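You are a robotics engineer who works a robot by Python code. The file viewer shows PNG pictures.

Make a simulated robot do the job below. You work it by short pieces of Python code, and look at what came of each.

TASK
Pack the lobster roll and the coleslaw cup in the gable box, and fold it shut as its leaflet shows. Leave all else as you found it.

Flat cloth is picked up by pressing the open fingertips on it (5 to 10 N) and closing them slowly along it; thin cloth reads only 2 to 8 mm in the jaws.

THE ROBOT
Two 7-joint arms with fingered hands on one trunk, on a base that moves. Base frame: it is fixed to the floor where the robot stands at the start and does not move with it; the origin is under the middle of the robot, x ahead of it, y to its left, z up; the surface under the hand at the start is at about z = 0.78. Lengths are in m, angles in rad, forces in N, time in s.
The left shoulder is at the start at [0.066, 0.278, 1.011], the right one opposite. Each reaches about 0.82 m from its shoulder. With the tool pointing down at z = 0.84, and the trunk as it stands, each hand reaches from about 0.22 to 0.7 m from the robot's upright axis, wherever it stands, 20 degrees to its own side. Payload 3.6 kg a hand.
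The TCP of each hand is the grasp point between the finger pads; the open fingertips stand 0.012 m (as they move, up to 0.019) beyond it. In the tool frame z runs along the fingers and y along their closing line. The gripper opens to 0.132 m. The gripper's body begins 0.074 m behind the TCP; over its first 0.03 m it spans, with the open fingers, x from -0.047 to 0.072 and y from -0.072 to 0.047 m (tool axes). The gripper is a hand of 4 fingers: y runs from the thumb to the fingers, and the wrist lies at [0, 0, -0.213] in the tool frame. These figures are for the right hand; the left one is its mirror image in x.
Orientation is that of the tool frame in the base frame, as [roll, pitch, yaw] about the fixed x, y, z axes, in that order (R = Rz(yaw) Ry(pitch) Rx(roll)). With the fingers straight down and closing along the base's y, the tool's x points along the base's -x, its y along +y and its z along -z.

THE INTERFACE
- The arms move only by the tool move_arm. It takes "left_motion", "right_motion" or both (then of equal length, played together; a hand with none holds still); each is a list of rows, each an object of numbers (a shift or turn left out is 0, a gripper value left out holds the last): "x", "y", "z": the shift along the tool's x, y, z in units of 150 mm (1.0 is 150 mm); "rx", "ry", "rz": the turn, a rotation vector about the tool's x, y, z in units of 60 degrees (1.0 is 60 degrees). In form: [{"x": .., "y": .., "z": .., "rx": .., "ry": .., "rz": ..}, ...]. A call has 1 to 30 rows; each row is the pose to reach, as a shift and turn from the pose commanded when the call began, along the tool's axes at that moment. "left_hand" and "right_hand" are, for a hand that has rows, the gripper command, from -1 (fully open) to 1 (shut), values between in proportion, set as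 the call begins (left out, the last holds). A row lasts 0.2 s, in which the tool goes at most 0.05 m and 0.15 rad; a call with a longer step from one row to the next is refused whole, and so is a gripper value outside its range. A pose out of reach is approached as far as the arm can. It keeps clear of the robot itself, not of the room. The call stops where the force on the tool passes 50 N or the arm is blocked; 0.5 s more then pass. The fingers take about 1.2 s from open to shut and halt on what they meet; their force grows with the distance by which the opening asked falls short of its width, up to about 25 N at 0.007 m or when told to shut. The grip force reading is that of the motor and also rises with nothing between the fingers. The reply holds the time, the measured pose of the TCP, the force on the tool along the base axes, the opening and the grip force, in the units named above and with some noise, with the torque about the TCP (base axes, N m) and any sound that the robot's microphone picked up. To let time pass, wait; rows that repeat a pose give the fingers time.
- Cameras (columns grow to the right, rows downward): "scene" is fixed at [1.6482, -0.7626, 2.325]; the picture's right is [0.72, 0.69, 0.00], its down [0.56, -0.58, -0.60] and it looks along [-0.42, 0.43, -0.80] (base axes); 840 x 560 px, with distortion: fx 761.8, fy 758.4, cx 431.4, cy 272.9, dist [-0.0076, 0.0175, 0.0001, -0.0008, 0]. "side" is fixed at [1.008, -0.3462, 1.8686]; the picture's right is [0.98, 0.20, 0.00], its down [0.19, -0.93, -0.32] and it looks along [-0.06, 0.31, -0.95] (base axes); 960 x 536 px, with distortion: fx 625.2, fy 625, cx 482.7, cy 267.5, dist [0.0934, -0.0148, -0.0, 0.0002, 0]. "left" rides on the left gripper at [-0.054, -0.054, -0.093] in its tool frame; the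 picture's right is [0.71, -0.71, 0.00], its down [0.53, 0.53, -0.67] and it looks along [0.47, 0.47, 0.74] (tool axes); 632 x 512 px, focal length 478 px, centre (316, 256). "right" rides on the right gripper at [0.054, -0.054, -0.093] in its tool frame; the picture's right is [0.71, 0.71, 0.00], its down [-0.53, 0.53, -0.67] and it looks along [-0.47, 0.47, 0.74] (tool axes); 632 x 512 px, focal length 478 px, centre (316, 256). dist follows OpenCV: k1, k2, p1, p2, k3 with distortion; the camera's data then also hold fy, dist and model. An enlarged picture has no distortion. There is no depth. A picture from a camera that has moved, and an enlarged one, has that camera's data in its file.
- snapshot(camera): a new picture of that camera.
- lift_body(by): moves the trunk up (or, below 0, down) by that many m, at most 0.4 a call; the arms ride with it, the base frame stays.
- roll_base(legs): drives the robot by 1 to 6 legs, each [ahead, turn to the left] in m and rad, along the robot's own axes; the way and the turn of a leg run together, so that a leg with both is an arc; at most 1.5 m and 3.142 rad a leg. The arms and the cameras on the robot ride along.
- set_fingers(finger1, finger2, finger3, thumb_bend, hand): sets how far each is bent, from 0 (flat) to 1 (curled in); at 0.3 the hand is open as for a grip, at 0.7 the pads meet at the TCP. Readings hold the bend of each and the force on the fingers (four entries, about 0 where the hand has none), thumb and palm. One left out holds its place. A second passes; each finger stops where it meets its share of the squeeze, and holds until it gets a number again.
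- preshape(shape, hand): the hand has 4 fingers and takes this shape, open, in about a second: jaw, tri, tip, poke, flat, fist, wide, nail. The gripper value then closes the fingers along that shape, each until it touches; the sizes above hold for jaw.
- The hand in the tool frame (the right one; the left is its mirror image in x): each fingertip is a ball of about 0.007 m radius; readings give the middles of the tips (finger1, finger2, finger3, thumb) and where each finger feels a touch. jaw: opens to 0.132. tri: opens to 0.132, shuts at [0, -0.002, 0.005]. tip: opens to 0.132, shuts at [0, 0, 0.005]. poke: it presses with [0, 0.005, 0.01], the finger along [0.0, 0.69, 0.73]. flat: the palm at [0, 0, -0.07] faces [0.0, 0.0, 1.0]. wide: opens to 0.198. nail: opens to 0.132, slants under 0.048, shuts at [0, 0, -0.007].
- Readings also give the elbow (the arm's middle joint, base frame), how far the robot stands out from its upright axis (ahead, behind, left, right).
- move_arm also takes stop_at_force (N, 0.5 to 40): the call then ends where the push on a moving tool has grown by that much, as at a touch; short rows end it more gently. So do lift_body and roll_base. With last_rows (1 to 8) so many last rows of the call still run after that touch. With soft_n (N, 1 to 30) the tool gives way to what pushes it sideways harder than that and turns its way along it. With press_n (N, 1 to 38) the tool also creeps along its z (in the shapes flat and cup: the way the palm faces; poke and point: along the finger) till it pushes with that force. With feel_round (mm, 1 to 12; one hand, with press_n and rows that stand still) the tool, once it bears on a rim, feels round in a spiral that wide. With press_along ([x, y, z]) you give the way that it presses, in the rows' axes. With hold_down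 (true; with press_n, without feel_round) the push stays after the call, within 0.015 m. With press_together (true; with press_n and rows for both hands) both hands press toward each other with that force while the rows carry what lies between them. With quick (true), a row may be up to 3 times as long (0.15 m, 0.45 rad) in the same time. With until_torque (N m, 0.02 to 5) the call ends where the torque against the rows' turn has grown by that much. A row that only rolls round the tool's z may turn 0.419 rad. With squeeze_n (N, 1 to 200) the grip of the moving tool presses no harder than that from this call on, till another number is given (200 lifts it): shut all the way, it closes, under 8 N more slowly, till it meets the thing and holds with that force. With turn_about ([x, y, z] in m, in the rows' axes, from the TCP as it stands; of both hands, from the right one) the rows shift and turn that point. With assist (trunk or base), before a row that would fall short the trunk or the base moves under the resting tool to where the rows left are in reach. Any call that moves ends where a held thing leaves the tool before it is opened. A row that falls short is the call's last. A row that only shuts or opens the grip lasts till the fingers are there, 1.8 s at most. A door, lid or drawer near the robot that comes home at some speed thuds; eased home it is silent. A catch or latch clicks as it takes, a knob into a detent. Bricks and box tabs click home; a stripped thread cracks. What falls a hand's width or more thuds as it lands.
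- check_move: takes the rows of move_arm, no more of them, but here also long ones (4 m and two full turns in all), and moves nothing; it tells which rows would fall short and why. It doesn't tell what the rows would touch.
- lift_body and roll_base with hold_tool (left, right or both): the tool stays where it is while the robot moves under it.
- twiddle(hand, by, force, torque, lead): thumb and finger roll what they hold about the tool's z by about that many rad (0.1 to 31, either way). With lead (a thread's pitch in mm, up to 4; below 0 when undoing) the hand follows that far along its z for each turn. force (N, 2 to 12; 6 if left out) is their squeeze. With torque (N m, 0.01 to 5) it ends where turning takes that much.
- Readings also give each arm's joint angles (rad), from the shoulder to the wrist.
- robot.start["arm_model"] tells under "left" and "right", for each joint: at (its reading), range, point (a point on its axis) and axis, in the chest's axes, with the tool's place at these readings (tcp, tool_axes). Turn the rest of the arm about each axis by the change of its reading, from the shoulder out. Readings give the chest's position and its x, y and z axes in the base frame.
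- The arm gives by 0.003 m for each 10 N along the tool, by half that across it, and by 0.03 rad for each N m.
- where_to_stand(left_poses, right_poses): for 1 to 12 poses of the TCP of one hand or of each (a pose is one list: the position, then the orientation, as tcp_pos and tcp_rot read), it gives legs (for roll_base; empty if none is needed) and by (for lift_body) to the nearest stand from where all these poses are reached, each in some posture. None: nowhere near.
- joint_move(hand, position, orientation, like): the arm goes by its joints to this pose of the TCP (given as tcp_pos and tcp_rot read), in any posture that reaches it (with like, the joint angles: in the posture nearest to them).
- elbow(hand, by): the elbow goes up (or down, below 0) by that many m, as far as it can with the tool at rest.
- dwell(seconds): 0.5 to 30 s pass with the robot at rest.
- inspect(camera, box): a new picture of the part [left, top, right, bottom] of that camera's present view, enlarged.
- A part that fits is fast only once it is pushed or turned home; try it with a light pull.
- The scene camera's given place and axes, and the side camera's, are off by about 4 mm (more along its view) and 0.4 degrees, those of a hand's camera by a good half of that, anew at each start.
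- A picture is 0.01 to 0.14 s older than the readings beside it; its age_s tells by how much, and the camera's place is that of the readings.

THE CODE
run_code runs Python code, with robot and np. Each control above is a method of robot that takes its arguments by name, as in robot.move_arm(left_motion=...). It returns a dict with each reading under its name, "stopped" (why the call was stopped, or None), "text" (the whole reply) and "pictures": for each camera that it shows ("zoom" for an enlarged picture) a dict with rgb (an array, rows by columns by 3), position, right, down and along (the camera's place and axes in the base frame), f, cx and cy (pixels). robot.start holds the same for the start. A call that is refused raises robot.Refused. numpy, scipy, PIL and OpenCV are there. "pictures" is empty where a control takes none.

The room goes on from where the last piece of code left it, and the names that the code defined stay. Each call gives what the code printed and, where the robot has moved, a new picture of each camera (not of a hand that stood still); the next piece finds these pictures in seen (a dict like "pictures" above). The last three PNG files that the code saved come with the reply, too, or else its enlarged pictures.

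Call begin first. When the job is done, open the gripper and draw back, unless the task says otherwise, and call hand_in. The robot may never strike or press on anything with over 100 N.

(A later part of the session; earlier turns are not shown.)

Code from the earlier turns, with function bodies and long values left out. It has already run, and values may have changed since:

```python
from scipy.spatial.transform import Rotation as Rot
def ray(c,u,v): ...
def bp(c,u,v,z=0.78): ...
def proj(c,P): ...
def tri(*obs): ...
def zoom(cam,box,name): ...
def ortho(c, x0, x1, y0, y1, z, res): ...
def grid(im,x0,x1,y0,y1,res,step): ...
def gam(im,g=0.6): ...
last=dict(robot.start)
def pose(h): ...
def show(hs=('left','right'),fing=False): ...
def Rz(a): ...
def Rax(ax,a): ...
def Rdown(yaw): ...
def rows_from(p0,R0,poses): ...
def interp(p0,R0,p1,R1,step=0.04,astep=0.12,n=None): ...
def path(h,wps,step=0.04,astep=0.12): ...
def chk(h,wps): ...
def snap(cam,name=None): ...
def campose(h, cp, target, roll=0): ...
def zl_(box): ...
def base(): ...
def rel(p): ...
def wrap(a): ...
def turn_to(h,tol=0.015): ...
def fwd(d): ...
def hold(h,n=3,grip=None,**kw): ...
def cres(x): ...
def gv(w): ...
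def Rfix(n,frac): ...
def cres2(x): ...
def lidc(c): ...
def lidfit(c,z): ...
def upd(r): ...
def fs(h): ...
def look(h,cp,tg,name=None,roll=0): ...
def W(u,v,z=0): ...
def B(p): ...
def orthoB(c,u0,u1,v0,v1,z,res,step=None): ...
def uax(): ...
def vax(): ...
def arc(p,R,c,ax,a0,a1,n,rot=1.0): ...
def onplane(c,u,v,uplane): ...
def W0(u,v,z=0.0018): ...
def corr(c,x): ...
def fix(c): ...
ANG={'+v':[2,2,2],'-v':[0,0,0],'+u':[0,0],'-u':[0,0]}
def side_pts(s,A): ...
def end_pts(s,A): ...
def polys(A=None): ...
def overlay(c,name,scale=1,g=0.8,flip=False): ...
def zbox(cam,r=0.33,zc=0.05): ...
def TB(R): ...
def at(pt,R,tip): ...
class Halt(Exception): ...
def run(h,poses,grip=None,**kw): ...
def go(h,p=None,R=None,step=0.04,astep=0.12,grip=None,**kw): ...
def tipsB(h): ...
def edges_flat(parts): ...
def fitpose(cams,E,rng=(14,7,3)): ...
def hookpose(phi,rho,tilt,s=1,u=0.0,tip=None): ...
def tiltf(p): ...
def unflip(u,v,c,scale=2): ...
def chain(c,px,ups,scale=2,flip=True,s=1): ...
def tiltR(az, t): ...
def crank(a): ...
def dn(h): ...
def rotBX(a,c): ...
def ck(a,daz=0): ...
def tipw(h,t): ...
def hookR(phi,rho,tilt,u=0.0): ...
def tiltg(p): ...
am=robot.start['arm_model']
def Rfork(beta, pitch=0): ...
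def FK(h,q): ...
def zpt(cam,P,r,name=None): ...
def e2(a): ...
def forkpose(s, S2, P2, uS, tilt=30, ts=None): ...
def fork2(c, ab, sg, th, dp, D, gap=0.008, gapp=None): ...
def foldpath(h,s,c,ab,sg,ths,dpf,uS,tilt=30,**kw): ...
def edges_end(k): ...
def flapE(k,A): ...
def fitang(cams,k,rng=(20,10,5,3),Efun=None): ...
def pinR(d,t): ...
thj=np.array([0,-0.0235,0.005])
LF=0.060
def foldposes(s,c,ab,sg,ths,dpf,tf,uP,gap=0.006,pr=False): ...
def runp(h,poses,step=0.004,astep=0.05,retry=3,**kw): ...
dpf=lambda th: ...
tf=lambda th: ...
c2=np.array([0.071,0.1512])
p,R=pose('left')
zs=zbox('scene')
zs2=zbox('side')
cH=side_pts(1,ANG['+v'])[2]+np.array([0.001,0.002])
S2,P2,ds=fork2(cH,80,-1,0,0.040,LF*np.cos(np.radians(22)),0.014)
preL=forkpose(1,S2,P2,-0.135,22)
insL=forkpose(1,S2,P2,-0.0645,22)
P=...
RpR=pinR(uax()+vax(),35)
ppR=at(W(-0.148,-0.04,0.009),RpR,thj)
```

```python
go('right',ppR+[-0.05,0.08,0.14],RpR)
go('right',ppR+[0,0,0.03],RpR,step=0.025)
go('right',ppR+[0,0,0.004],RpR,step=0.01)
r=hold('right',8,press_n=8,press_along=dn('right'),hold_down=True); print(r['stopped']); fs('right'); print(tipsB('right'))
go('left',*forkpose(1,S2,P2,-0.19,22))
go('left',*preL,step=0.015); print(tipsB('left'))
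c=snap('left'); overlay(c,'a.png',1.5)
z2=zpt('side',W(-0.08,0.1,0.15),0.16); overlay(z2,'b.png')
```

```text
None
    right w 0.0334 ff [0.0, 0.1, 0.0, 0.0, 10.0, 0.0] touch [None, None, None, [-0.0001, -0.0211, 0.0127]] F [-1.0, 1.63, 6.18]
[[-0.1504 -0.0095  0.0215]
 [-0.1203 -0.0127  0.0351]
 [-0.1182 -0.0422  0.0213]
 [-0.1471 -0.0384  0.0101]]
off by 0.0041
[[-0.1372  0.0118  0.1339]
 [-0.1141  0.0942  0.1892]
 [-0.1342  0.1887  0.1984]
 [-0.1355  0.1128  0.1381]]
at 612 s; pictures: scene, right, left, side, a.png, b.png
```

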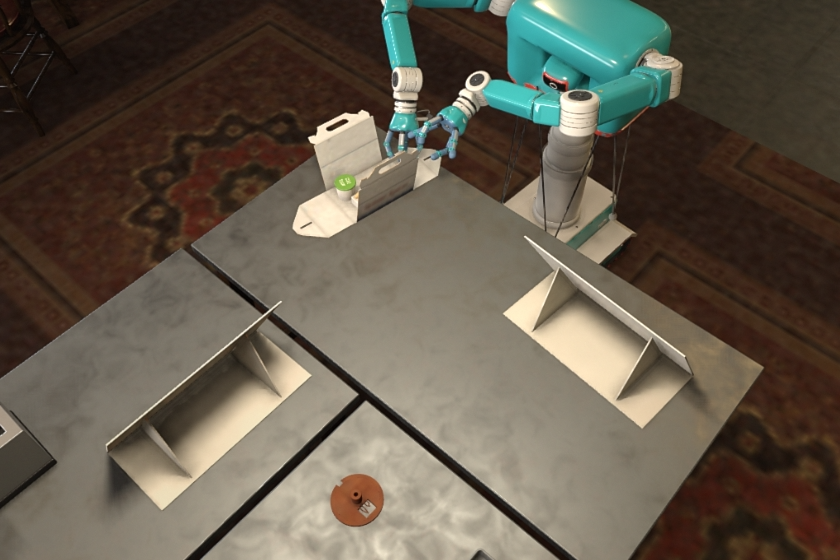

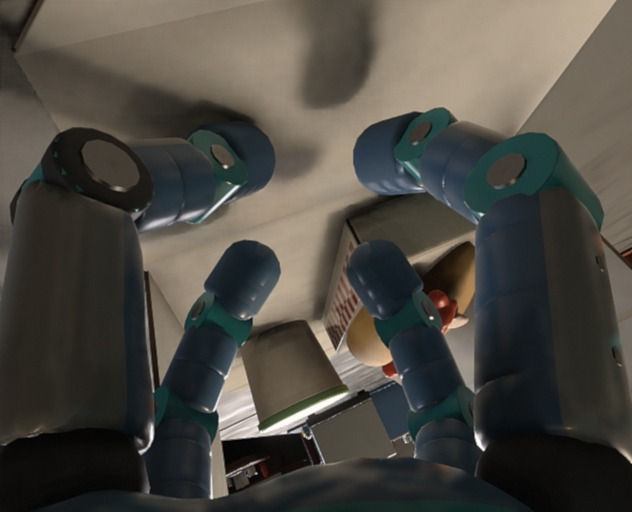

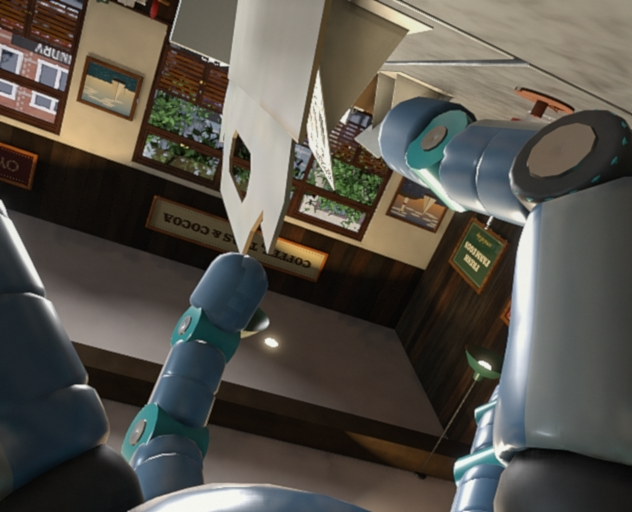

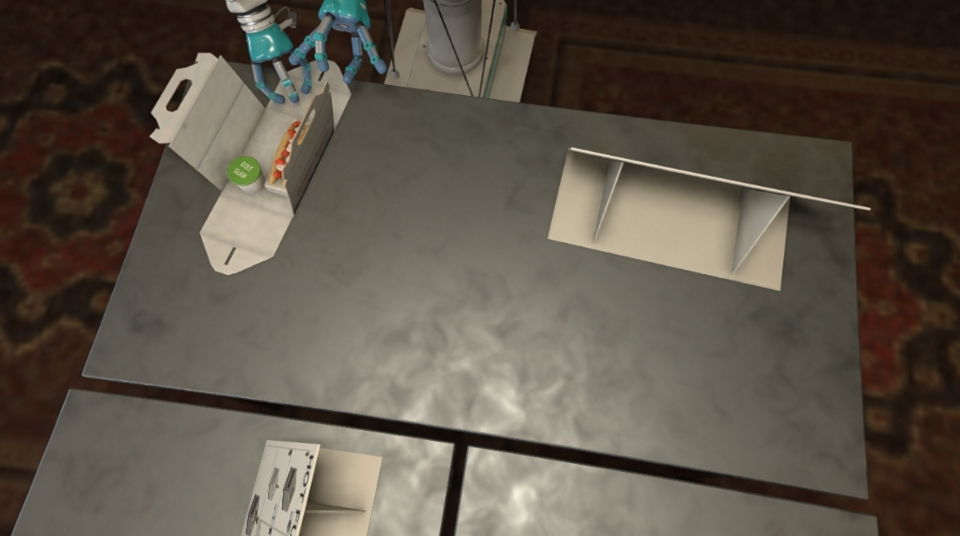

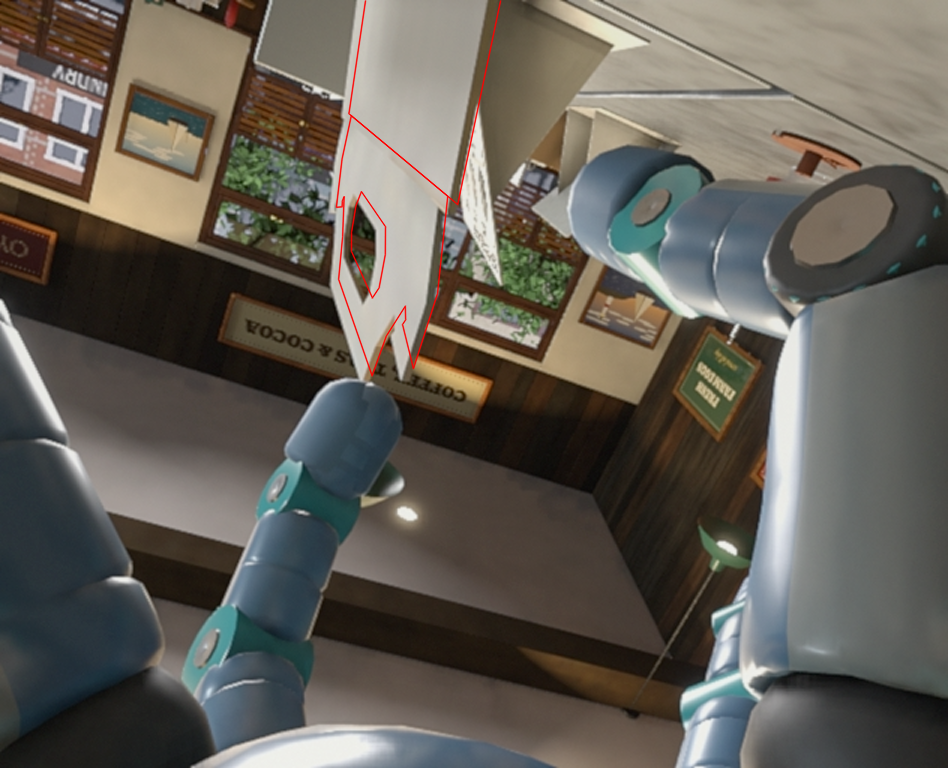

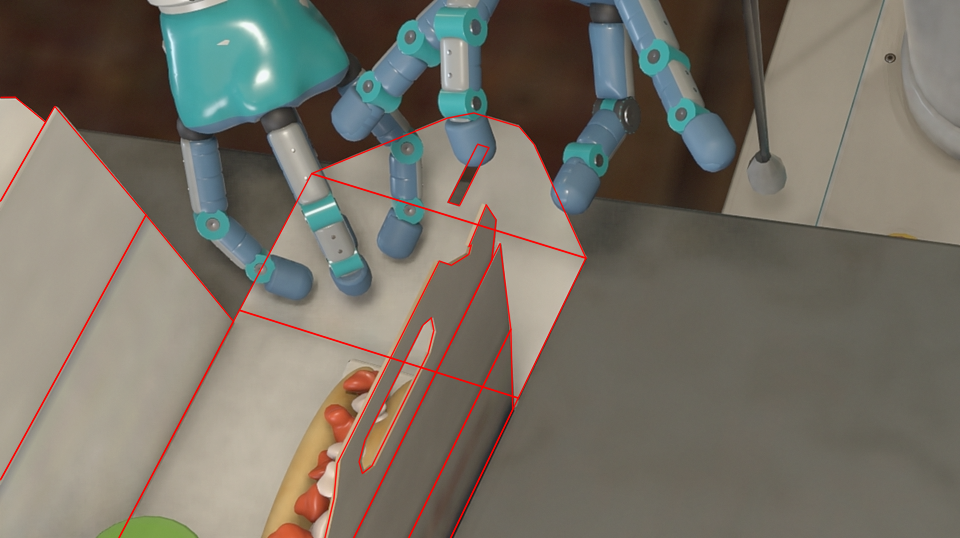

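```python
runp('left',[insL],step=0.008); fs('left')
P=[]
for th in np.arange(0,96,4):
    cv=np.interp(th,[0,20,70,96],[0.098,0.090,0.074,0.072]); ab=np.interp(th,[0,20,70],[81,83,87])
    P+=foldposes(1,np.array([cv,0.1515]),ab,-1,[th],dpf,tf,-0.042)
runp('left',P[:14]); fs('left')
runp('left',P[14:]); hold('left',3); fs('left'); fs('right'); print(tipsB('left'))
zs=zbox('scene'); zs2=zbox('side'); ANG['+v']=[96,84,-4]; fitang([zs,zs2],'+v')
overlay(zs,'a.png'); overlay(zs2,'b.png'); overlay(snap('left'),'c.png',1.5)
```

```text
left w 0.0454 ff [0.1, 0.0, 0.1, 0.0, 0.0, 0.0] touch None F [0.6, -0.3, 0.0]
    left w 0.0462 ff [0.0, 2.7, 0.0, 0.1, 3.2, 0.1] touch [None, [0.0047, 0.0276, 0.007], None, [-0.0061, -0.0422, -0.0151]] F [1.7, -1.9, 1.7]
    left w 0.0465 ff [0.0, 1.8, 0.0, 0.1, 0.5, 0.0] touch [None, [0.0036, 0.0287, 0.0111], None, [-0.0037, -0.0322, 0.0129]] F [0.68, -0.78, 1.63]
    right w 0.0327 ff [0.0, 0.0, 0.0, 0.0, 8.7, 0.1] touch [None, None, None, [-0.0013, -0.0229, 0.0114]] F [-0.92, -0.52, 8.43]
[[-0.0727  0.065   0.2345]
 [-0.0441  0.1207  0.1542]
 [-0.0704  0.1443  0.0637]
 [-0.0797  0.0783  0.1339]]
+v ang [93.1 86.6 -4.6] inl 101 of 111
at 625 s; pictures: scene, left, side, a.png, b.png, c.png
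```

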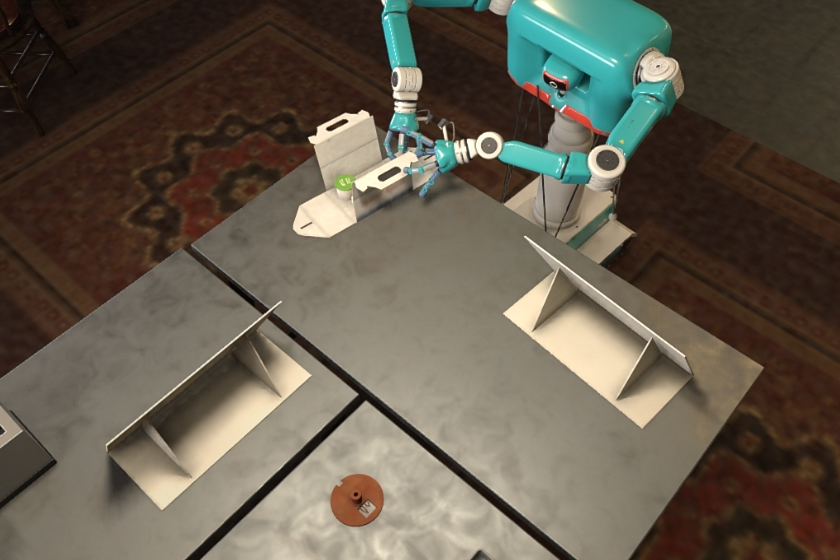

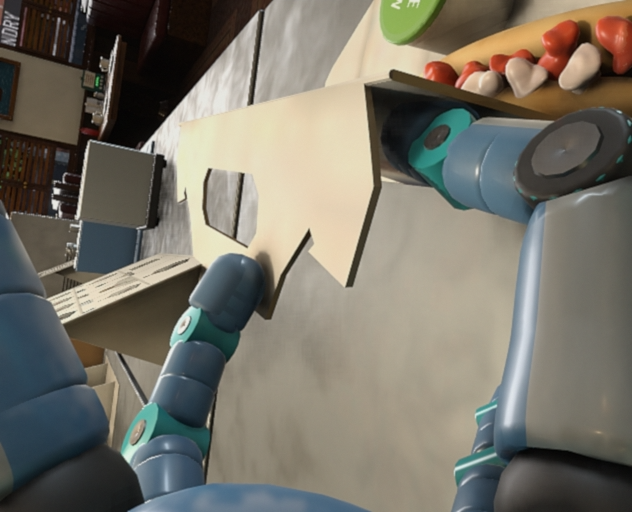

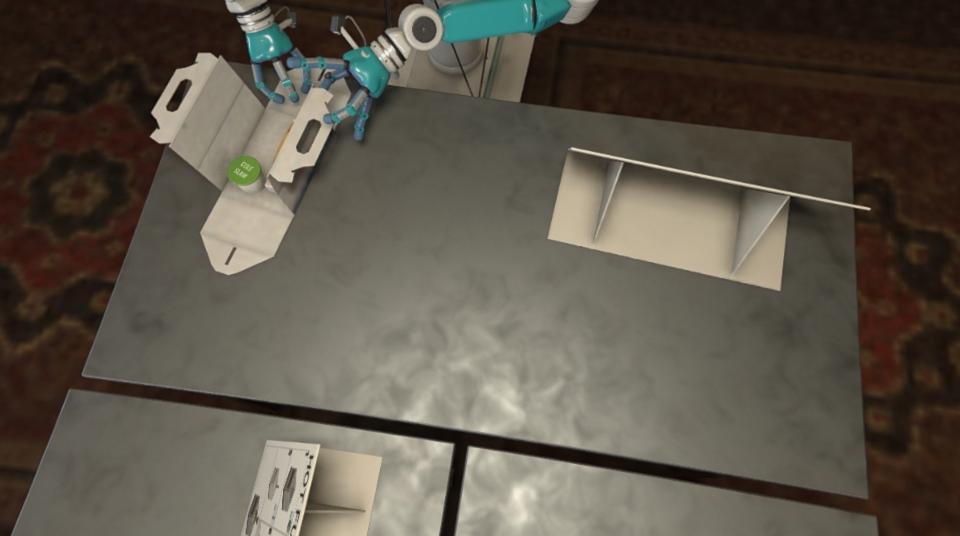

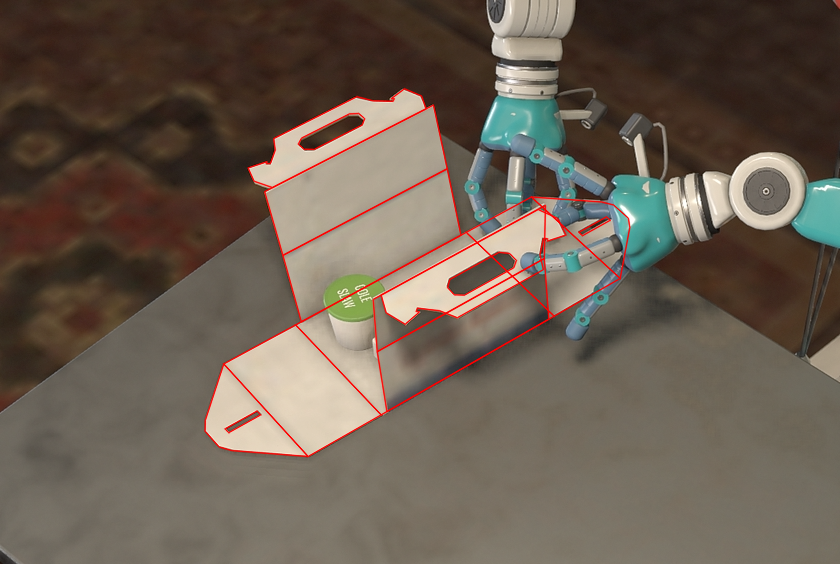

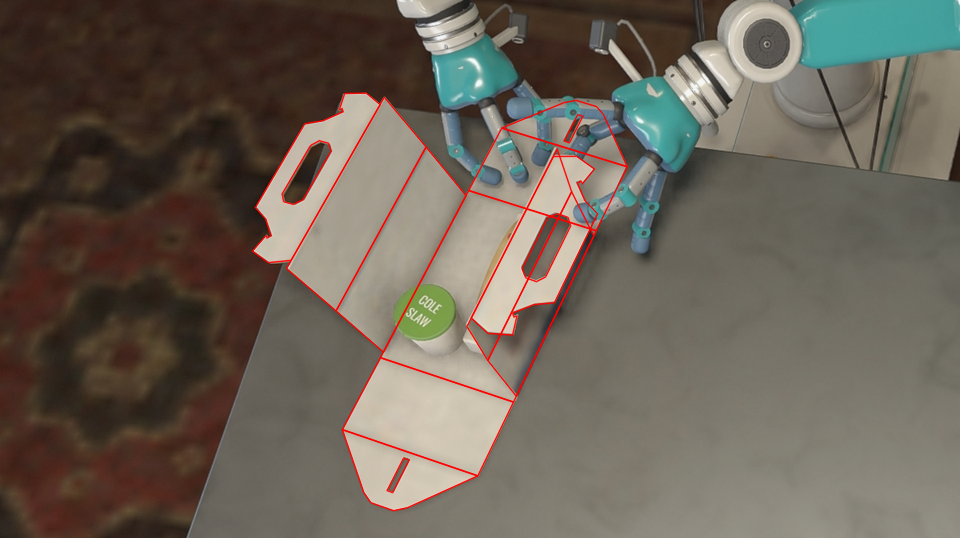

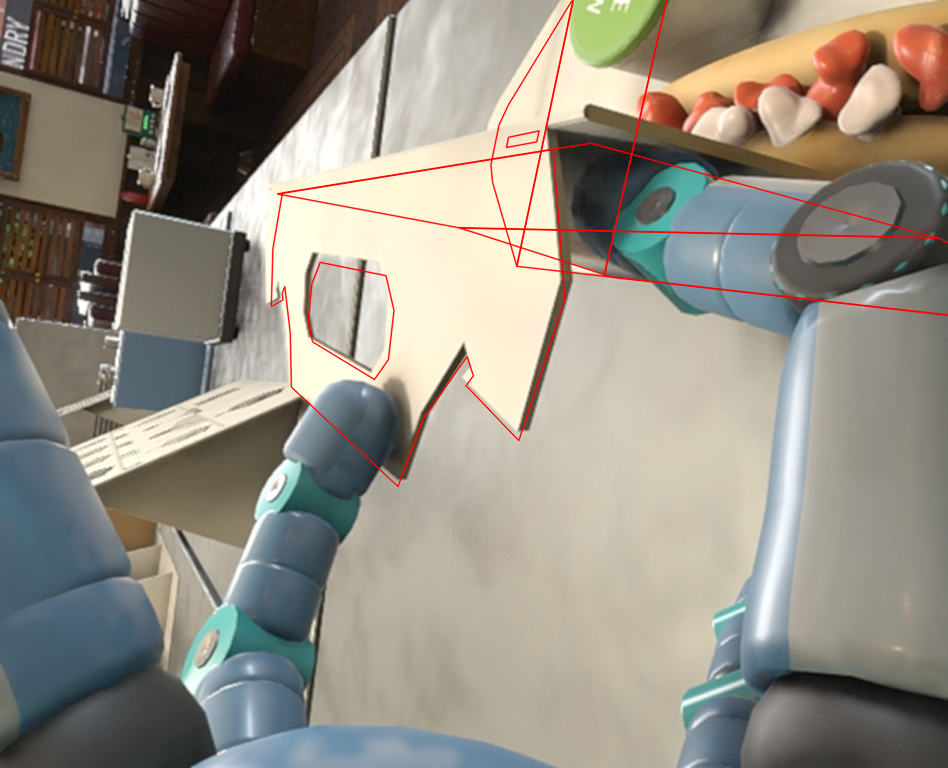

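```python
c2=np.array([0.071,0.1512])
runp('left',foldposes(1,c2,87,-1,np.arange(95,117,3),dpf,tf,-0.042)); hold('left',5); fs('left')
zs=zbox('scene'); zs2=zbox('side'); ANG['+v']=[95,87,-27]; fitang([zs,zs2],'+v'); overlay(zs2,'a.png')
runp('left',foldposes(1,c2,87,-1,np.arange(112,84,-3),dpf,tf,-0.042)); fs('left')
P=[]
for k in range(1,9):
    f=k/8; P+=foldposes(1,c2+f*np.array([0.024,0]),87-5*f,-1,[85-15*f],dpf,tf,-0.042,gap=0.006+0.004*f)
runp('left',P); fs('left')
p,R=pose('left')
runp('left',[(p+vax()*0.009-[0,0,0.003],R),(p+vax()*0.011-uax()*0.075-[0,0,0.003],R)],step=0.008)
p,R=pose('left'); go('left',p-uax()*0.03+vax()*0.03,R)
zs=zbox('scene'); zs2=zbox('side'); ANG['+v']=[79,79,-3]; fitang([zs,zs2],'+v'); fitang([zs,zs2],'-v')
overlay(zs,'b.png'); overlay(zs2,'c.png'); show(fing=True)
```

```text
left w 0.0474 ff [0.0, 1.6, 0.0, 0.1, 0.0, 0.0] touch [None, [0.0038, 0.0299, 0.0132], None, None] F [0.51, -0.06, 1.33]
+v ang [ 93.1  90.  -28.3] inl 109 of 115
    left w 0.0461 ff [0.0, 0.3, 0.0, 0.0, 0.3, 0.0] touch None F [0.2, -0.1, 0.9]
    left w 0.0462 ff [0.0, 0.1, 0.0, 0.1, 0.0, 0.1] touch None F [0.1, 0.4, 0.4]
+v ang [76.6 80.8 -3.4] inl 106 of 110
-v ang [78.8 77.3 -4.8] inl 130 of 130
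t 637.2 stopped None base [0.6816, 0.8729, -1.587] chest [0.6796, 0.8528, 1.0188]
  left p [0.6965, 0.2972, 0.9296] rot [2.132, 0.777, -0.136] F [0.1, 0.3, 0.8] w 0.0462 gf 0.0 elb [1.0797, 0.5246, 0.9819]
    bend [0.05, 0.56, 0.11, 0.56] ff [0.1, 0.0, 0.0, 0.0, 0.0, 0.0] tips [[-0.0964, -0.0008, -0.0085], [0.0001, 0.0293, 0.0046], [0.0903, 0.0, -0.0042], [0.0003, -0.0296, 0.0053]] q [1.326, 0.759, -1.086, 1.976, -2.724, 1.028, -1.117]
  right p [0.502, 0.2909, 0.8053] rot [2.526, -0.003, 0.653] F [-0.7, -0.5, 8.6] w 0.0337 gf 0.0 elb [0.2193, 0.5686, 1.0767]
    bend [0.6, 0.6, 0.6, 0.6] ff [0.0, 0.0, 0.1, 0.1, 8.2, 0.0] tips [[0.0227, 0.0, 0.0051], [-0.0009, 0.0233, 0.0049], [-0.0232, -0.0005, 0.0051], [-0.0002, -0.0233, 0.0046]] q [1.628, 1.049, -1.658, 1.74, 1.388, -0.641, 0.51]
at 637 s; pictures: scene, left, side, a.png, b.png, c.png
```

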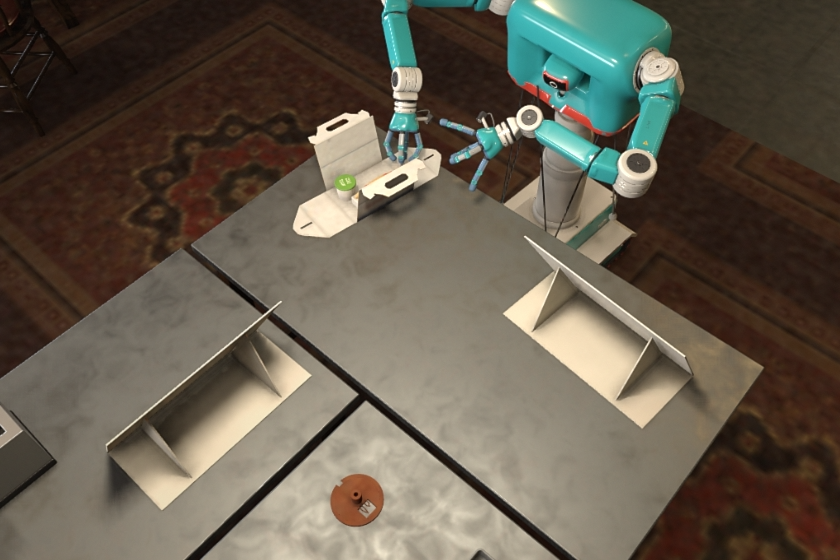

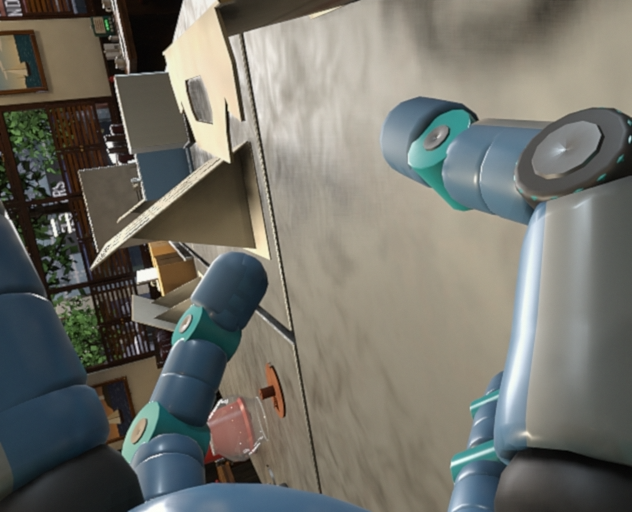

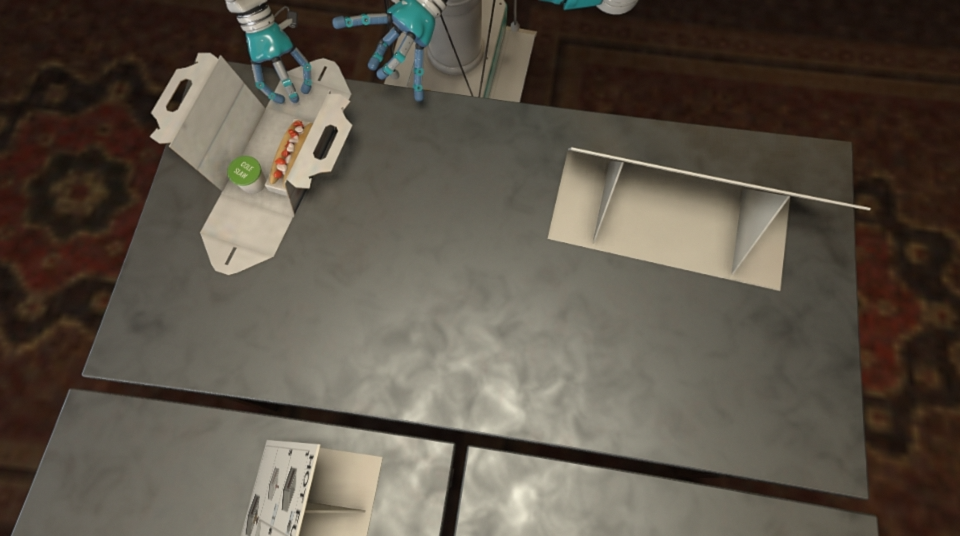

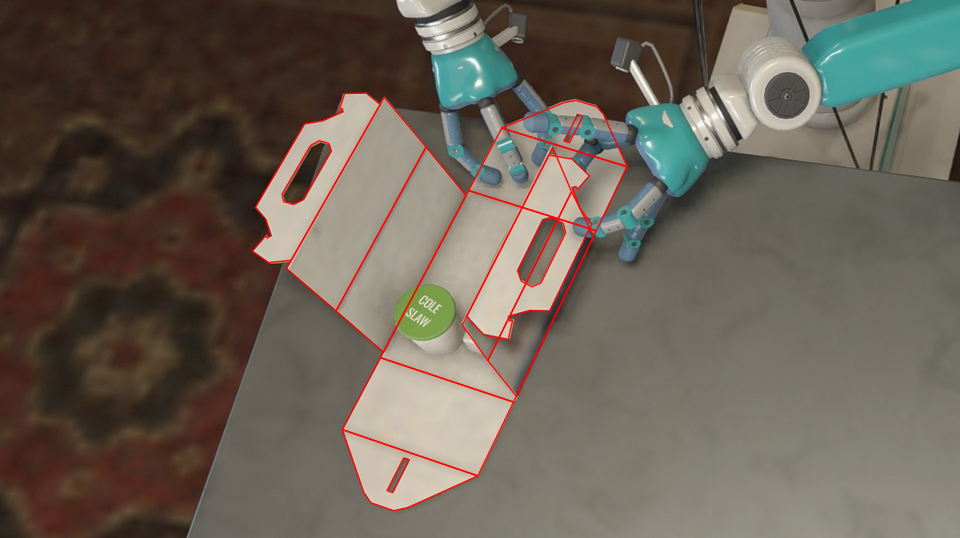

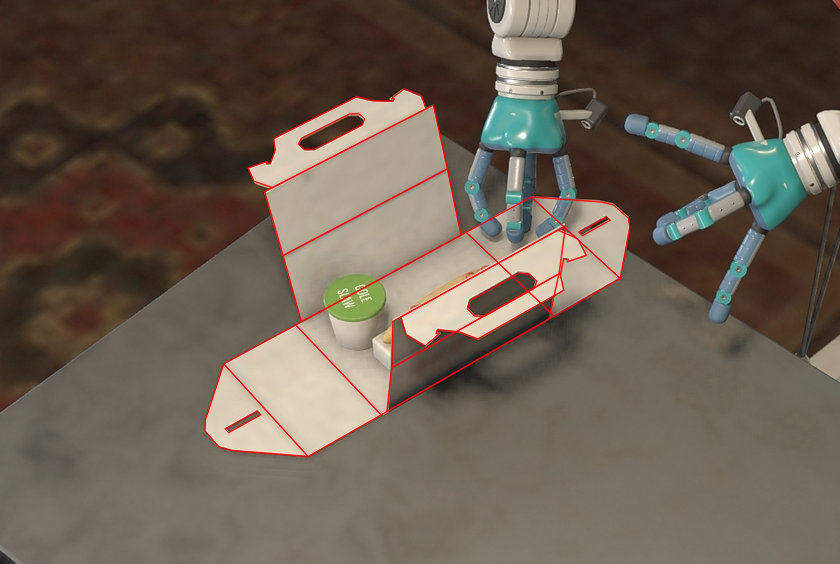

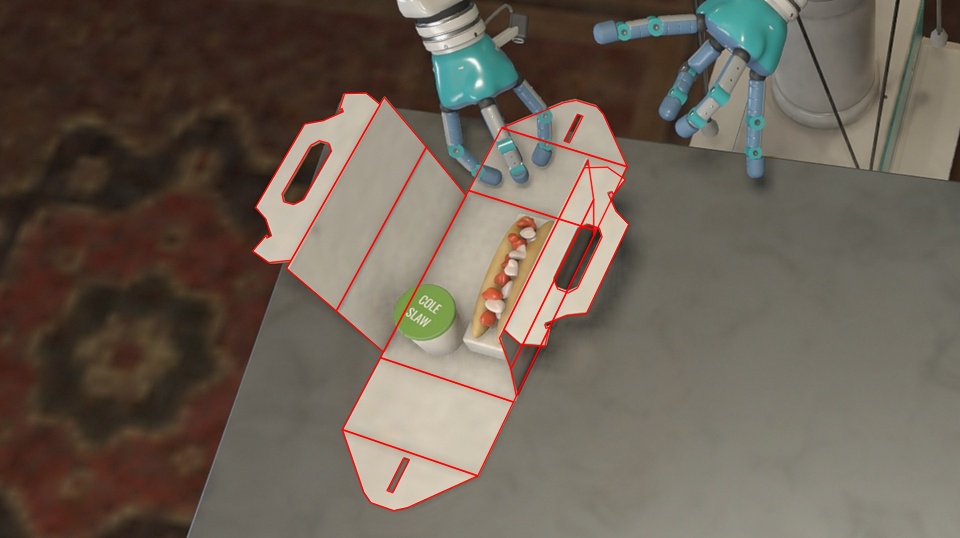

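```python
p,R=pose('right'); runp('right',[(p+[0,0,0.03]-uax()*0.01,R)],step=0.008)
go('right',W(-0.27,-0.17,0.18),R)
p,R=pose('left'); go('left',p+[0.02,0.09,0.02],R)
fwd(0.08); show()
PIN=np.array([0,0,0.005])
def earpose(s,a0,a1,thh,lead=0,psi=55,u=-0.083,t=0.020,back=0,off=(0,0.0015)):
    a2=a1-thh; c=side_pts(s,[a0,a1,a2])[2]+np.array(off); q=c+t*e2(a2)
    d=e2(a2+lead); n=e2(a2+lead+90); up=np.array([0,0,1.])
    T=s*d[0]*vax()+d[1]*up; N=s*n[0]*vax()+n[1]*up; ps=np.radians(psi)
    z=-T*np.cos(ps)+uax()*np.sin(ps); R=np.stack([np.cross(N,z),N,z],1)
    return at(W(u,s*q[0],q[1]),R,PIN)-z*back,R
a0,a1,a2=ANG['+v']; KP=[(a0,a1,a1-a2,0),(86,100,76,6),(88,130,80,4),(88,160,82,2),(86,191,83,0)]
chk('left',[earpose(1,*KP[0],back=0.06)]+[earpose(1,*k) for k in KP])
```

```text
t 643.1 stopped None base [0.6788, 0.7924, -1.583] chest [0.679, 0.7693, 1.0148]
  left p [0.7175, 0.303, 0.9497] rot [2.137, 0.778, -0.13] F [-0.5, 0.4, 0.6] w 0.0462 gf 0.0 elb [1.1027, 0.4526, 0.9958]
  right p [0.3788, 0.3591, 0.9581] rot [2.526, 0.002, 0.651] F [0.4, 0.6, -0.9] w 0.0336 gf 0.1 elb [0.1095, 0.6745, 1.1391]
left hand would fall short: row 1, 2, 3, 6 (row 1: joint 5 at its end (1 is at the shoulder); short by 0.044 m and 0.785 rad; no clear posture reaches the last pose from here; it does with the tool turned by [-0.122, 0.122, -0.209] rad about the base axes; with assist the robot looks for a place from which the rows are in reach)
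left fingertips at the last pose, as now bent (base frame): [[0.553, 0.298, 0.799], [0.495, 0.239, 0.857], [0.492, 0.195, 0.941], [0.55, 0.231, 0.875]]
at 643 s; pictures: scene, right, left, side
```

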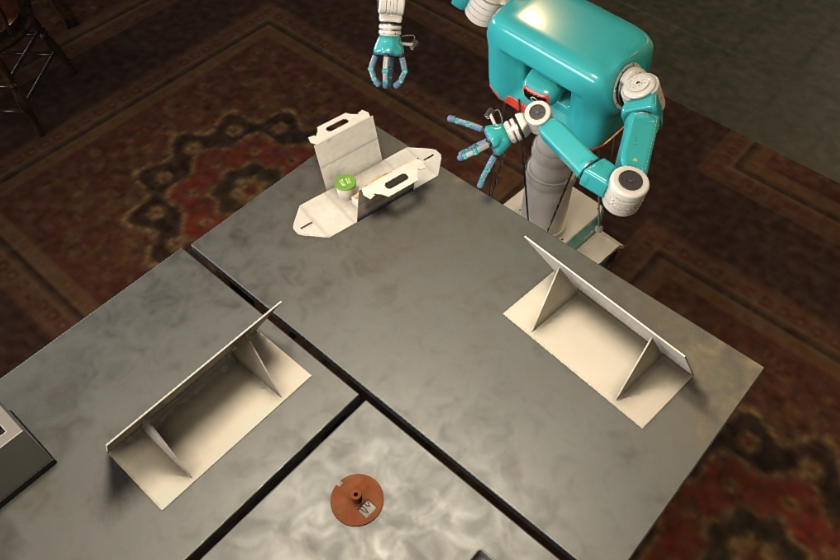

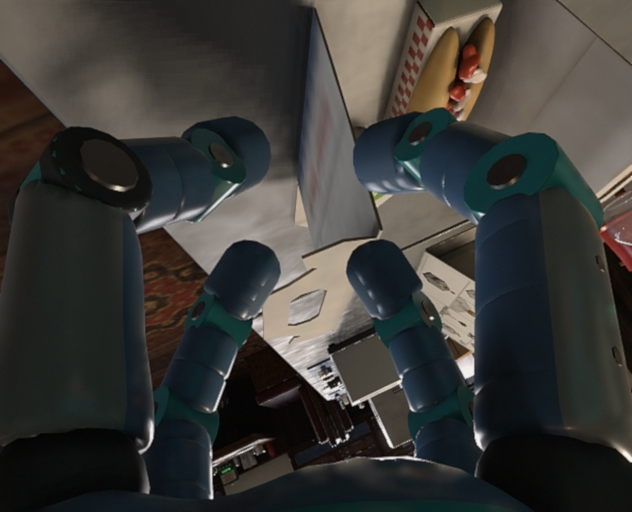

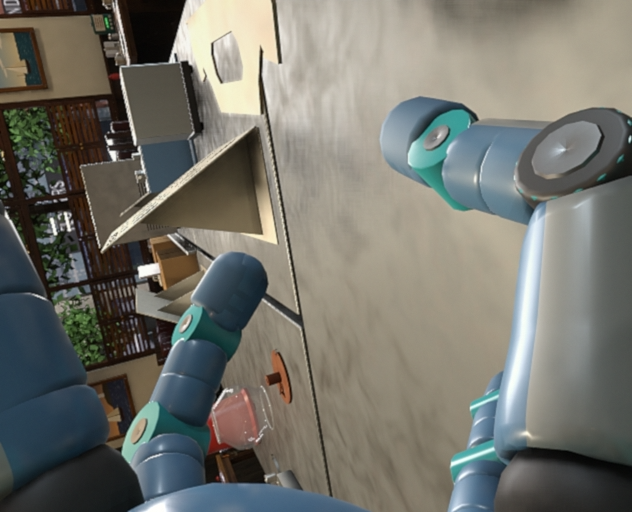

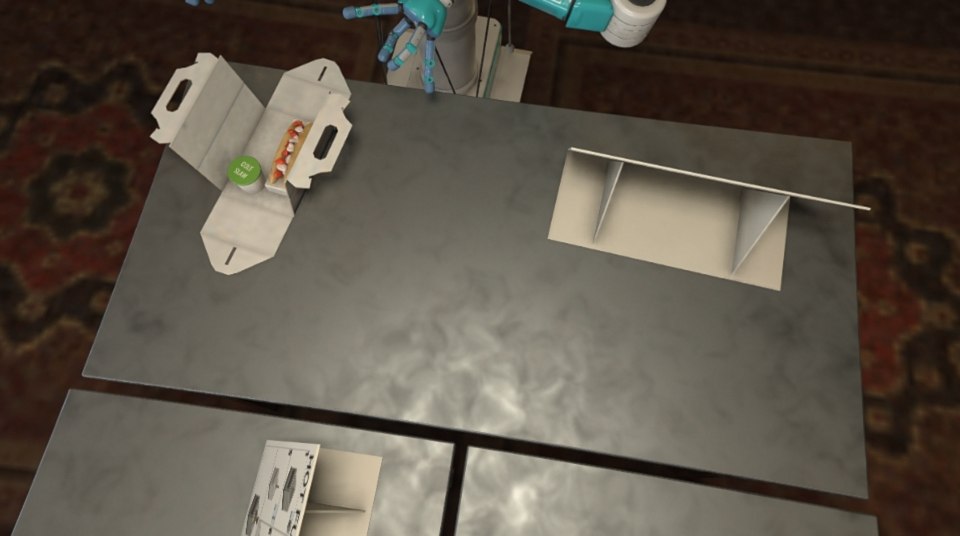

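```python
FL=Rax([0,0,1],np.pi)
def flipd(pr): return pr[0],pr[1]@FL
def short(h,wps):
    p0,R0=pose(h); t=robot.check_move(**{h+'_motion':rows_from(p0,R0,wps)})['text']; return t.split('\n')[0][:260]
a0,a1,a2=ANG['+v']; KP=[(a0,a1,a1-a2,0),(86,100,76,6),(88,130,80,4),(88,160,82,2),(86,191,83,0)]
for sh in ([0,0,0],[0,-0.05,0],[0.08,0,0],[0.08,-0.05,0]):
  for psi in (55,40):
    P=[flipd(earpose(1,*KP[0],back=0.06,psi=psi))]+[flipd(earpose(1,*k,psi=psi)) for k in KP]
    p,R=pose('left'); mid=(p,Rfork(120))
    print(sh,psi,short('left',[mid]+[(p+sh,R) for p,R in P]))
for fl in (0,1):
    P=[earpose(-1,*KP[0],back=0.06)]+[earpose(-1,*k) for k in KP]
    if fl: P=[flipd(x) for x in P]
    p,R=pose('right'); mid=(W(-0.2,-0.2,0.2),Rfork(90 if fl else 10))
    print('right',fl,short('right',[mid]+P))
```

```text
[0, 0, 0] 55 left hand would fall short: row 1, 2, 4, 5, 6, 7 (row 1: joint 5 at its end (1 is at the shoulder); short by 0.002 m and 1.187 rad; no clear posture reaches the last pose from here; it does with the tool turned by [0.087, 0.14, -0.209] rad about the base axes;
[0, 0, 0] 40 left hand would fall short: row 1, 2, 7 (row 1: joint 5 at its end (1 is at the shoulder); short by 0.002 m and 1.187 rad; no clear posture reaches the last pose from here; it does with the tool turned by [0.07, 0.192, -0.157] rad about the base axes; with ass
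[0, -0.05, 0] 55 left hand would fall short: row 1, 2, 7 (row 1: joint 5 at its end (1 is at the shoulder); short by 0.002 m and 1.187 rad; no clear posture reaches the last pose from here; it does with the tool turned by [0.087, 0.14, -0.209] rad about the base axes; with ass
[0, -0.05, 0] 40 left hand would fall short: row 1, 2, 7 (row 1: joint 5 at its end (1 is at the shoulder); short by 0.002 m and 1.187 rad; no clear posture reaches the last pose from here; it does with the base 0.3 m ahead and 0.0 to the left and the trunk moved by -0.15; it 
[0.08, 0, 0] 55 left hand would fall short: row 1, 2 (row 1: joint 5 at its end (1 is at the shoulder); short by 0.002 m and 1.187 rad; another posture of the arm reaches the last pose; with assist the robot looks for a place from which the rows are in reach)
[0.08, 0, 0] 40 left hand would fall short: row 1, 2 (row 1: joint 5 at its end (1 is at the shoulder); short by 0.002 m and 1.187 rad; another posture of the arm reaches the last pose; with assist the robot looks for a place from which the rows are in reach)
[0.08, -0.05, 0] 55 left hand would fall short: row 1, 2 (row 1: joint 5 at its end (1 is at the shoulder); short by 0.002 m and 1.187 rad; another posture of the arm reaches the last pose; with assist the robot looks for a place from which the rows are in reach)
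[0.08, -0.05, 0] 40 left hand would fall short: row 1, 2 (row 1: joint 5 at its end (1 is at the shoulder); short by 0.002 m and 1.187 rad; another posture of the arm reaches the last pose; with assist the robot looks for a place from which the rows are in reach)
right 0 right hand would fall short: row 1, 2, 6, 7 (row 1: joint 4 at its end (1 is at the shoulder); short by 0.027 m and 0.681 rad; another posture of the arm reaches the last pose; with assist the robot looks for a place from which the rows are in reach)
right 1 right hand would fall short: row 1, 2, 3, 4 (row 1: joint 4 at its end (1 is at the shoulder); short by 0.031 m and 1.012 rad; another posture of the arm reaches the last pose; with assist the robot looks for a place from which the rows are in reach)
at 643 s; pictures: scene, side
```

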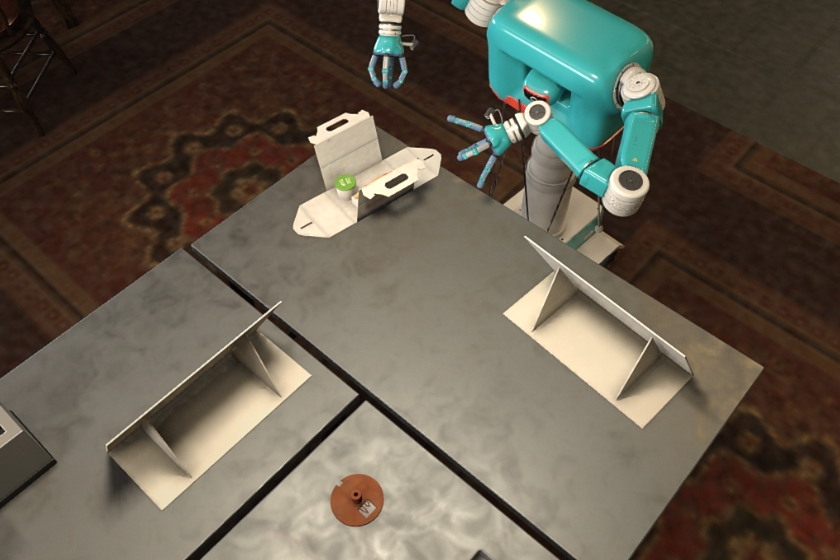

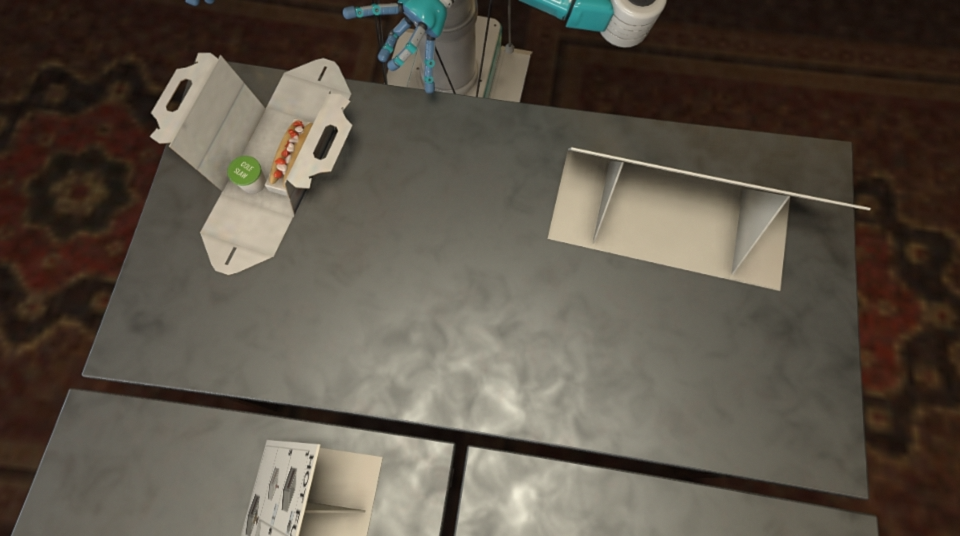

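```python
def chestF(b=None,z=None):
    b0=base(); Rc=np.array(last['chest axes']).T; pc=np.array(last['chest position'])
    if b is not None:
        Q=Rz(b[2]-b0[2]); pc=np.array([b[0],b[1],0])+Q@(pc-np.array([b0[0],b0[1],0])); Rc=Q@Rc
    if z is not None: pc=np.array([pc[0],pc[1],z])
    return pc,Rc
def rod(ax,a):
    K=np.array([[0,-ax[2],ax[1]],[ax[2],0,-ax[0]],[-ax[1],ax[0],0]]); return np.eye(3)+np.sin(a)*K+(1-np.cos(a))*K@K
MOD={h:(np.array(am[h]['point']),np.array(am[h]['axis'])/np.linalg.norm(am[h]['axis'],axis=1)[:,None],np.array(am[h]['at']),np.array(am[h]['tcp']),np.array(am[h]['tool_axes']).T,np.array(am[h]['range'])) for h in ('left','right')}
def FK2(h,q):
    P,A,q0,tcp,Rt,_=MOD[h]; R=np.eye(3); t=np.zeros(3); pts=[]; axs=[]
    for i in range(7):
        pts.append(R@P[i]+t); axs.append(R@A[i]); Q=rod(A[i],q[i]-q0[i]); t=t+R@(P[i]-Q@P[i]); R=R@Q
    return R@tcp+t,R@Rt,np.array(pts),np.array(axs)
def IK(h,p,R,q,cf,it=80,cen=0.15):
    pc,Rc=cf; p=Rc.T@(p-pc); R=Rc.T@R; rg=MOD[h][5]; mid=rg.mean(1); hw=(rg[:,1]-rg[:,0])/2; q=np.array(q,float)
    for k in range(it):
        a,Ra,pts,axs=FK2(h,q); e=np.r_[p-a,0.3*Rot.from_matrix(R@Ra.T).as_rotvec()]
        J=np.vstack([np.cross(axs,a-pts).T,0.3*axs.T]); Jp=J.T@np.linalg.inv(J@J.T+1e-4*np.eye(6))
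        g=-((q-mid)/hw)**5*cen*(k<it-15); dq=Jp@e+(np.eye(7)-Jp@J)@g; dq*=min(1,0.3/max(1e-9,np.abs(dq).max()))
        q=np.clip(q+dq,rg[:,0]+0.02,rg[:,1]-0.02)
    return q,np.linalg.norm(e),pts
def explore(h,P,cf,n=14,seed=0):
    rs=np.random.RandomState(seed); rg=MOD[h][5]; res=[]
    for i in range(n):
        q=rs.uniform(rg[:,0]*0.8,rg[:,1]*0.8); q[:4]=[1.6,1.0,-1.1,1.8]; Q=[];E=[];EL=[]
        pp_=[P[0]]
        for a,b in zip(P[:-1],P[1:]): pp_+=interp(*a,*b,0.05,0.25)
        for k,(p,R) in enumerate(pp_):
            q,e,pts=IK(h,p,R,q,cf,80 if k==0 else 30); Q.append(q);E.append(e);EL.append(pts[3])
            if e>0.004: break
        if max(E)>0.004: continue
        Q=np.array(Q); mg=np.minimum(Q-rg[:,0],rg[:,1]-Q).min(0)
        if np.abs(np.diff(Q,axis=0)).max()>0.9: continue
        if any(np.abs(Q[0]-r[0][0]).max()<0.4 for r in res): continue
        res.append((Q,mg,np.array(EL)))
    for Q,mg,EL in res: print('  q0',Q[0].round(2),'q1',Q[-1].round(2),'margin',mg.min().round(2),'j',mg.argmin()+1,'elb',EL[0].round(2),EL[-1].round(2))
    return res
b=base()
for hd in (-1.583,-1.85):
  for fl in (0,1):
    P=[earpose(1,*KP[0],back=0.06)]+[earpose(1,*k) for k in KP]
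    if fl: P=[flipd(x) for x in P]
    print('left hd',hd,'flip',fl); explore('left',P,chestF([b[0],b[1],hd]),8)
```

```text
left hd -1.583 flip 0
  q0 [ 0.58  0.33 -0.51  2.09  0.23 -0.67  0.39] q1 [ 1.87 -0.08 -1.53  1.09  0.77 -1.47 -0.16] margin 0.32 j 2 elb [ 0.22  0.35 -0.23] [0.3  0.11 0.06]
  q0 [ 0.98  0.77 -1.03  2.11 -0.3  -0.69  1.44] q1 [ 1.94 -0.08 -1.62  1.09  0.87 -1.41 -0.11] margin 0.32 j 2 elb [ 0.29  0.44 -0.1 ] [0.3  0.11 0.08]
left hd -1.583 flip 1
  q0 [ 0.39 -0.27 -0.13  2.08  0.52 -0.94  2.65] q1 [ 1.35 -0.3  -0.79  1.07 -0.17 -1.64  2.43] margin 0.1 j 2 elb [ 0.15  0.19 -0.27] [ 0.28  0.1  -0.07]
left hd -1.85 flip 0
  q0 [ 0.29  0.35 -0.24  2.36  0.23 -0.79  0.28] q1 [ 1.83  0.27 -1.6   1.48  0.82 -1.65  0.06] margin 0.16 j 4 elb [ 0.14  0.38 -0.27] [0.34 0.21 0.09]
  q0 [ 0.73  1.06 -0.88  2.38 -0.38 -0.87  1.51] q1 [ 1.94  0.26 -1.74  1.48  0.95 -1.55  0.15] margin 0.13 j 4 elb [ 0.21  0.52 -0.09] [0.33 0.2  0.12]
  q0 [ 0.37  0.61 -0.39  2.36  0.02 -0.76  0.7 ] q1 [ 1.89  0.27 -1.67  1.48  0.89 -1.6   0.11] margin 0.15 j 4 elb [ 0.16  0.44 -0.23] [0.33 0.21 0.11]
left hd -1.85 flip 1
  q0 [ 1.2   1.22 -1.45  2.39 -0.54 -1.05 -1.2 ] q1 [ 2.17  0.18 -2.01  1.47  1.2  -1.32 -2.87] margin 0.12 j 4 elb [0.24 0.52 0.01] [0.3  0.17 0.17]
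  q0 [ 0.24 -0.25  0.07  2.35  0.49 -1.03  2.66] q1 [ 1.01 -0.24 -0.52  1.45 -0.6  -1.79  2.15] margin 0.13 j 2 elb [ 0.12  0.2  -0.29] [ 0.27  0.15 -0.15]
  q0 [ 0.67  1.02 -0.8   2.38 -0.34 -0.84 -1.72] q1 [ 2.17  0.18 -2.01  1.47  1.2  -1.32 -2.87] margin 0.13 j 7 elb [ 0.2   0.52 -0.11] [0.3  0.17 0.17]
at 643 s; pictures: none, as the robot has not moved
```

```python
p,R=pose('left'); go('left',np.array([0.80,0.30,1.10]),R)
fwd(-0.03); turn_to(-1.83); show()
P=[earpose(1,*KP[0],back=0.06)]+[earpose(1,*k) for k in KP]
pA,RA=P[0]; pA=pA+[0.03,-0.03,0.16]
q,e,_=IK('left',pA,RA,[0.9,1.0,-0.9,2.2,-0.3,-0.9,1.4],chestF()); print(q,e,pA)
def jm(h,p,R,q):
    r=upd(robot.joint_move(hand=h,position=[float(x) for x in p],orientation=[float(x) for x in Rot.from_matrix(R).as_euler('xyz')],like=[float(x) for x in q])); print(r['stopped']); return r
jm('left',pA,RA,q); show('left',True)
print(short('left',P))
```

```text
t 648.1 stopped None base [0.6899, 0.8226, -1.822] chest [0.6841, 0.8007, 1.0148]
  left p [0.6897, 0.315, 1.0992] rot [2.132, 0.778, -0.373] F [0.3, -0.4, 0.3] w 0.0462 gf 0.1 elb [1.1039, 0.4298, 1.0885]
  right p [0.2955, 0.4738, 0.9583] rot [2.527, 0.002, 0.412] F [0.8, 0.1, 0.3] w 0.0336 gf 0.1 elb [0.1135, 0.8428, 1.139]
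[ 1.1099  1.2192 -0.6928  2.2278  0.305  -0.7604  1.2975] 3.261715042942625e-16 [0.7171 0.236  1.0856]
None
t 652.6 stopped None base [0.6899, 0.8226, -1.822] chest [0.6855, 0.7998, 1.0118]
  left p [0.7176, 0.236, 1.0847] rot [1.535, 0.044, -0.746] F [-0.5, -0.4, -0.6] w 0.0462 gf 0.0 elb [1.1418, 0.459, 1.0871]
    bend [0.05, 0.56, 0.11, 0.56] ff [0.1, 0.0, 0.0, 0.0, 0.1, 0.0] tips [[-0.0964, -0.0008, -0.0085], [0.0001, 0.0293, 0.0046], [0.0903, 0.0, -0.0042], [0.0003, -0.0296, 0.0053]] q [1.484, 1.384, -1.168, 2.244, 0.096, -0.709, 1.714]
every row is in reach
at 653 s; pictures: scene, right, left, side
```

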